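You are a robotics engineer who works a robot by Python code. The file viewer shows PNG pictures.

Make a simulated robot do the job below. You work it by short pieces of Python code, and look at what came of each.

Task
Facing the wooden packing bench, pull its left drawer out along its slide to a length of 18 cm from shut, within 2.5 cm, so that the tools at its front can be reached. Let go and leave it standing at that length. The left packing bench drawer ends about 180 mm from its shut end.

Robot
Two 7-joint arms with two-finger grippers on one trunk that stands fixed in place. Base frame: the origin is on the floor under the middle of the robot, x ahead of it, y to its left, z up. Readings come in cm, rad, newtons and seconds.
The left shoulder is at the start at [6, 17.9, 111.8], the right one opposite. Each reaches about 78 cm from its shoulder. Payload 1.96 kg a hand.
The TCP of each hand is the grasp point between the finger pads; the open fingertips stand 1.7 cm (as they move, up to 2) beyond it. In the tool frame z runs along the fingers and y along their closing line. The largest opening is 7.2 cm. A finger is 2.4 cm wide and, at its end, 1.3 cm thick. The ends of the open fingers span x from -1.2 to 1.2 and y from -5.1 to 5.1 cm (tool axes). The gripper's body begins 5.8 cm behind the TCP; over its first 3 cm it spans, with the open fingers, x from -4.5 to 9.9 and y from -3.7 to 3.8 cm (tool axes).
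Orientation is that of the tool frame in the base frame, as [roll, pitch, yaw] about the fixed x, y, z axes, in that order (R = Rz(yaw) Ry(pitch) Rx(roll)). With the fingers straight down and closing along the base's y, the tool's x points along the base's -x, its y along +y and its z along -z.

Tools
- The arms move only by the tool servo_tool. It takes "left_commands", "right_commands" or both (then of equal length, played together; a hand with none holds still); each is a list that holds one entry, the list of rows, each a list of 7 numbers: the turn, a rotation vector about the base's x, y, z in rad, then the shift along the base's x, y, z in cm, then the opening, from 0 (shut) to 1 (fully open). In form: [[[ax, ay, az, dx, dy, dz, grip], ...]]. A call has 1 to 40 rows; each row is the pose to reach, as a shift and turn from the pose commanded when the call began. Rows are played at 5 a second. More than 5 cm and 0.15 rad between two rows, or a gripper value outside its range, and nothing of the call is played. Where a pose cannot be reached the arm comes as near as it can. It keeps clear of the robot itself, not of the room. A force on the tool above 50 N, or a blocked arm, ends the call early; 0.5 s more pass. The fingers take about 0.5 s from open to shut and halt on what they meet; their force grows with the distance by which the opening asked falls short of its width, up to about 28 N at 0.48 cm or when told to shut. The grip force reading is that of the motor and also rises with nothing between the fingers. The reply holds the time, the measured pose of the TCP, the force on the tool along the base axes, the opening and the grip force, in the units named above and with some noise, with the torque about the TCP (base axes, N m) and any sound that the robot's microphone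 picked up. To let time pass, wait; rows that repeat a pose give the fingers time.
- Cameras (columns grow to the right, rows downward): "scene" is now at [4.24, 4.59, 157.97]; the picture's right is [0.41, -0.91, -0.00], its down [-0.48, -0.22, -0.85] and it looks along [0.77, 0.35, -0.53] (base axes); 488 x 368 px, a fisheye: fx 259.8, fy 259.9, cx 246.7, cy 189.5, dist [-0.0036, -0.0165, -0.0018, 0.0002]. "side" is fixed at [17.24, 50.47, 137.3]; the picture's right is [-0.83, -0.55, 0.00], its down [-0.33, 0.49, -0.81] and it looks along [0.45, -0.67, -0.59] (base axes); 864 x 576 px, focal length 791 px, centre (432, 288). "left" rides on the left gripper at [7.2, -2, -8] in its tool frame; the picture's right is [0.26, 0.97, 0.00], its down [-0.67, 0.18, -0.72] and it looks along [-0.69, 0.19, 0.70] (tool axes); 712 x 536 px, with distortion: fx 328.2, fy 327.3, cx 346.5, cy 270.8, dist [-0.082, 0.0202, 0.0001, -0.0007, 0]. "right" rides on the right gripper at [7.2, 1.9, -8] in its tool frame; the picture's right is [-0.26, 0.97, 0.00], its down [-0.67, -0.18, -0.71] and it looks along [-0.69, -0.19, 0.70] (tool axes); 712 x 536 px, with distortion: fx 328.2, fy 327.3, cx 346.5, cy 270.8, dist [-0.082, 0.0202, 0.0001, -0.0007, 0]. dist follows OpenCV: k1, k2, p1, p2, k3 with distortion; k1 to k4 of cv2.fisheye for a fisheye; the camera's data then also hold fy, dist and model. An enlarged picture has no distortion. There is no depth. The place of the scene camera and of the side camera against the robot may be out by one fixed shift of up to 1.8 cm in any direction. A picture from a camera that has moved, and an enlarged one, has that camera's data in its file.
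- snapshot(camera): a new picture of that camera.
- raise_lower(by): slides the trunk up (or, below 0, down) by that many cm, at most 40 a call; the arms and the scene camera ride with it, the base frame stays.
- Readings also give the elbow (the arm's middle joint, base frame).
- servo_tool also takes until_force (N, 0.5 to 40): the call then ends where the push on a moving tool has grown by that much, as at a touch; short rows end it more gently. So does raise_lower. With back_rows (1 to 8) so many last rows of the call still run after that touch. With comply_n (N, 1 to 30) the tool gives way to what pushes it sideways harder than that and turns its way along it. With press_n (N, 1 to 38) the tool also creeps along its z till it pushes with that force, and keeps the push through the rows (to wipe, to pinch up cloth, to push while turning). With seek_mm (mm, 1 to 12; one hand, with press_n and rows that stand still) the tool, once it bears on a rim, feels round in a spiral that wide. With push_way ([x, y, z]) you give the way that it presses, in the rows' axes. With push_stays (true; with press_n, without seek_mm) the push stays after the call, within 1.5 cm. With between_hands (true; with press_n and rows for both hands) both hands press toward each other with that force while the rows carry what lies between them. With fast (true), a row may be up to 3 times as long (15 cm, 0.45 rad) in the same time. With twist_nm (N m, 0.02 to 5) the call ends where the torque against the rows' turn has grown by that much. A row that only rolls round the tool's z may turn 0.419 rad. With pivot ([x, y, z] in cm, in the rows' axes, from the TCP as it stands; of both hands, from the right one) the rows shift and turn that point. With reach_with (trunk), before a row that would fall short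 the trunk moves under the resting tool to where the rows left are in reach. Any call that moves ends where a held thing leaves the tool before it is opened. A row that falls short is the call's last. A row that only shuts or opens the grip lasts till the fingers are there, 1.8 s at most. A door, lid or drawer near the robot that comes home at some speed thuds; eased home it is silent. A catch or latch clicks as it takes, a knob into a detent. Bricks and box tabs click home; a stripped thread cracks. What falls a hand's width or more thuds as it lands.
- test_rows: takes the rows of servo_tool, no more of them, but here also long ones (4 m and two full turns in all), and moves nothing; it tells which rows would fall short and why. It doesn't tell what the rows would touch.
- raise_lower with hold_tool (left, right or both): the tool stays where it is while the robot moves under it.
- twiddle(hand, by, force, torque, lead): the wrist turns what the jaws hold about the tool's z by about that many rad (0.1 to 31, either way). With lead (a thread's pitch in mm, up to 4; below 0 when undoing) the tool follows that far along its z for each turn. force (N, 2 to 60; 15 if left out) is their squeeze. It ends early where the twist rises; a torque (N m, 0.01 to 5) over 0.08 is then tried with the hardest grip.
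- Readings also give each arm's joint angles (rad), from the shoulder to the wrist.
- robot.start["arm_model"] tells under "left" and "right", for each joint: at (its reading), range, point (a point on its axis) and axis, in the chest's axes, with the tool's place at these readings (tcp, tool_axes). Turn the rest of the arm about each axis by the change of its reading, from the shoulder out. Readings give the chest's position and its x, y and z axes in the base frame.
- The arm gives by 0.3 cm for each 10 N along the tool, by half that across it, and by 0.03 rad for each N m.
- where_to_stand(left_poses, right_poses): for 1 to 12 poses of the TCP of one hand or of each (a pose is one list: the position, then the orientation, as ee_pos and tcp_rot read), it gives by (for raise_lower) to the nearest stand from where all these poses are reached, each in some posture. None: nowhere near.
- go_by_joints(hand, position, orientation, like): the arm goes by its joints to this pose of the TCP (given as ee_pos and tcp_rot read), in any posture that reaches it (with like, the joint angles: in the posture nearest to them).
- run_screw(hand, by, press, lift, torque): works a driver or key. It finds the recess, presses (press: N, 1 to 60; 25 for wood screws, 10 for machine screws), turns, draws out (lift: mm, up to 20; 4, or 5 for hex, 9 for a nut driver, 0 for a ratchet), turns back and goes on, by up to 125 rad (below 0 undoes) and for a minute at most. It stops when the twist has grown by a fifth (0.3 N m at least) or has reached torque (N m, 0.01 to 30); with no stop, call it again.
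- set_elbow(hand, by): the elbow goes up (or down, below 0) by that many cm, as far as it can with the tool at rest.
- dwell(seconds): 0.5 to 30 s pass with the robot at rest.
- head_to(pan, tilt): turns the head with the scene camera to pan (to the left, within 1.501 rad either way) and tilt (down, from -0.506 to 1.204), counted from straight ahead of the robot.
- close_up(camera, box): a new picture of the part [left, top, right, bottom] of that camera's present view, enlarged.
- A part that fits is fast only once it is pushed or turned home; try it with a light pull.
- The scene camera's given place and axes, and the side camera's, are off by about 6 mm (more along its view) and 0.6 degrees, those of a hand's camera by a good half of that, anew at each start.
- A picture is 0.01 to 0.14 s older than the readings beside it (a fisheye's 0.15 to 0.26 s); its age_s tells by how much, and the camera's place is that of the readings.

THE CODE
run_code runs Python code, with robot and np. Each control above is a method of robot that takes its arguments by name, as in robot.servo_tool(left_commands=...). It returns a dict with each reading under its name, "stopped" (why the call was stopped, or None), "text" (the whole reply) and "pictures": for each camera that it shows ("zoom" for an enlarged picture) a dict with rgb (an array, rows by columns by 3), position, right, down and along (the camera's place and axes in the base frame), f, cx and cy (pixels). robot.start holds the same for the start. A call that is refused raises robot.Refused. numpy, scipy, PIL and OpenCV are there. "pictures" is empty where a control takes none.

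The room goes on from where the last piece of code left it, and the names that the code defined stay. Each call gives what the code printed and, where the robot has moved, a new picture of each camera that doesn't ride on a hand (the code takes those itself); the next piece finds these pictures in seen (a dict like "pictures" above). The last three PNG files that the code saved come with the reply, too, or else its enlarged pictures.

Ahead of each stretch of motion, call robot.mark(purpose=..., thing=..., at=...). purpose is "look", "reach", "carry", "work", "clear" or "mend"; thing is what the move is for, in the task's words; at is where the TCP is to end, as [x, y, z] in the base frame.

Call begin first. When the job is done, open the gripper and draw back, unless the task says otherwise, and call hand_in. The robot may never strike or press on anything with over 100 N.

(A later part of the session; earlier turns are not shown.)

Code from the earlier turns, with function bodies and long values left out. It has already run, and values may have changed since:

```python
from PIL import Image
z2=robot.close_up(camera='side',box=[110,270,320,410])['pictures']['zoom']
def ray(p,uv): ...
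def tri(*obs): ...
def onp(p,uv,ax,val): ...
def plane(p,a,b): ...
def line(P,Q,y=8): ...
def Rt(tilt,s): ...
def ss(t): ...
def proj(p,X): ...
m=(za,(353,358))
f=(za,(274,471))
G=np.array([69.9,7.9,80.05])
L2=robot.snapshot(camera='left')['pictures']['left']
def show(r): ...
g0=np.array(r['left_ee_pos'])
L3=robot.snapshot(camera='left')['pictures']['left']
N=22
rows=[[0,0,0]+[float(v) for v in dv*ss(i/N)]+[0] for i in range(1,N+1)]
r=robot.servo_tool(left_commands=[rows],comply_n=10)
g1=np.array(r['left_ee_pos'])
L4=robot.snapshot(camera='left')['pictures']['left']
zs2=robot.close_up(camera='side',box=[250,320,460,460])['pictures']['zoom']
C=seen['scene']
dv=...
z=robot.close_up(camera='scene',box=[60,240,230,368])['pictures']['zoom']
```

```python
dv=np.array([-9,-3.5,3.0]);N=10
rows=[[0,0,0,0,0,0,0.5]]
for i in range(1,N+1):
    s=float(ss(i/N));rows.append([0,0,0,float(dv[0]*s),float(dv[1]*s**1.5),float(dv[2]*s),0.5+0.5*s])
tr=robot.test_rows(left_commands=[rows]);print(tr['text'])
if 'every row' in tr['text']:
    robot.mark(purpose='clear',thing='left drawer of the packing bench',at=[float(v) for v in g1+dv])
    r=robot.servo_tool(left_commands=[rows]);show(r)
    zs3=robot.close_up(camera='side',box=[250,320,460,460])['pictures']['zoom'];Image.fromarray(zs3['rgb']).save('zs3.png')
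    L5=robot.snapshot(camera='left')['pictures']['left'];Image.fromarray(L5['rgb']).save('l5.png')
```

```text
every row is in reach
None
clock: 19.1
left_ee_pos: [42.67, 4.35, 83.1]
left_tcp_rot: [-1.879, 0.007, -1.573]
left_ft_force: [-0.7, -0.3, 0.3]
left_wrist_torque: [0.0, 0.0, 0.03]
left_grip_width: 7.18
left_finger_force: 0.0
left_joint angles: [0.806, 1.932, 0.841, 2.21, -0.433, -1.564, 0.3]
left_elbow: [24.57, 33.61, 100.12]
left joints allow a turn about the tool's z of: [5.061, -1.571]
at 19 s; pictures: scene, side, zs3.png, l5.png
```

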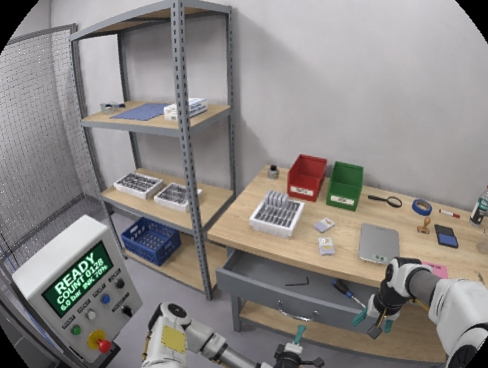

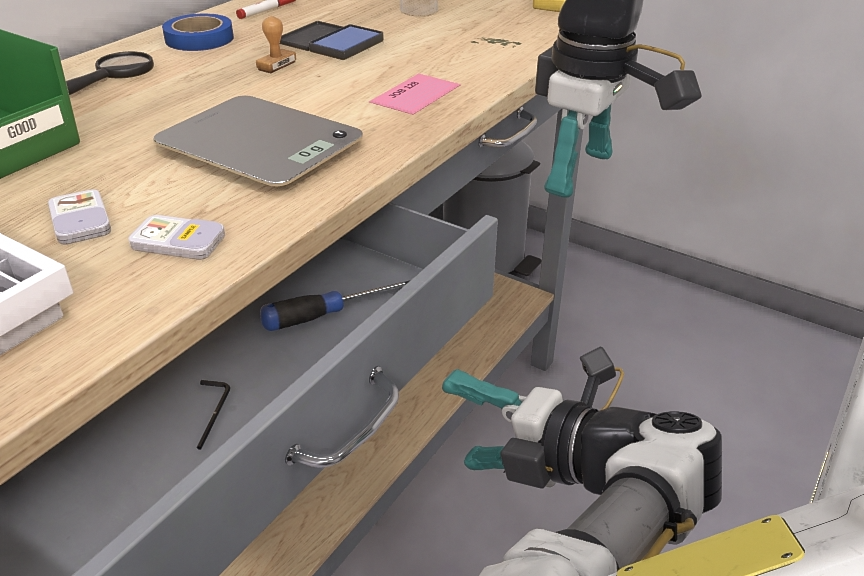

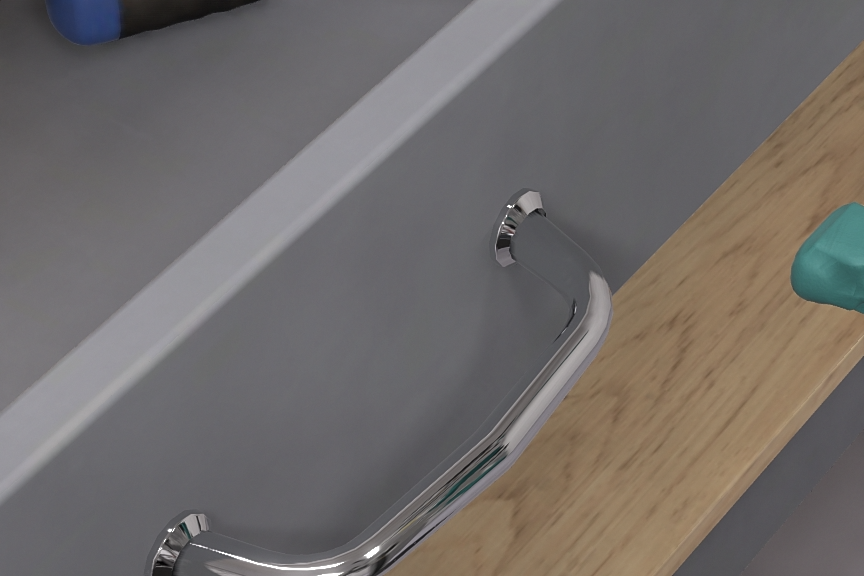

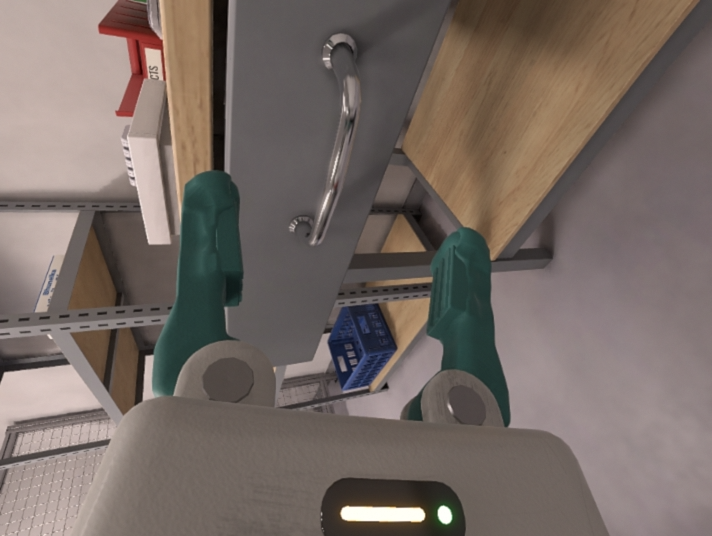

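Request:
hand_in()

```text
Handed in.
```

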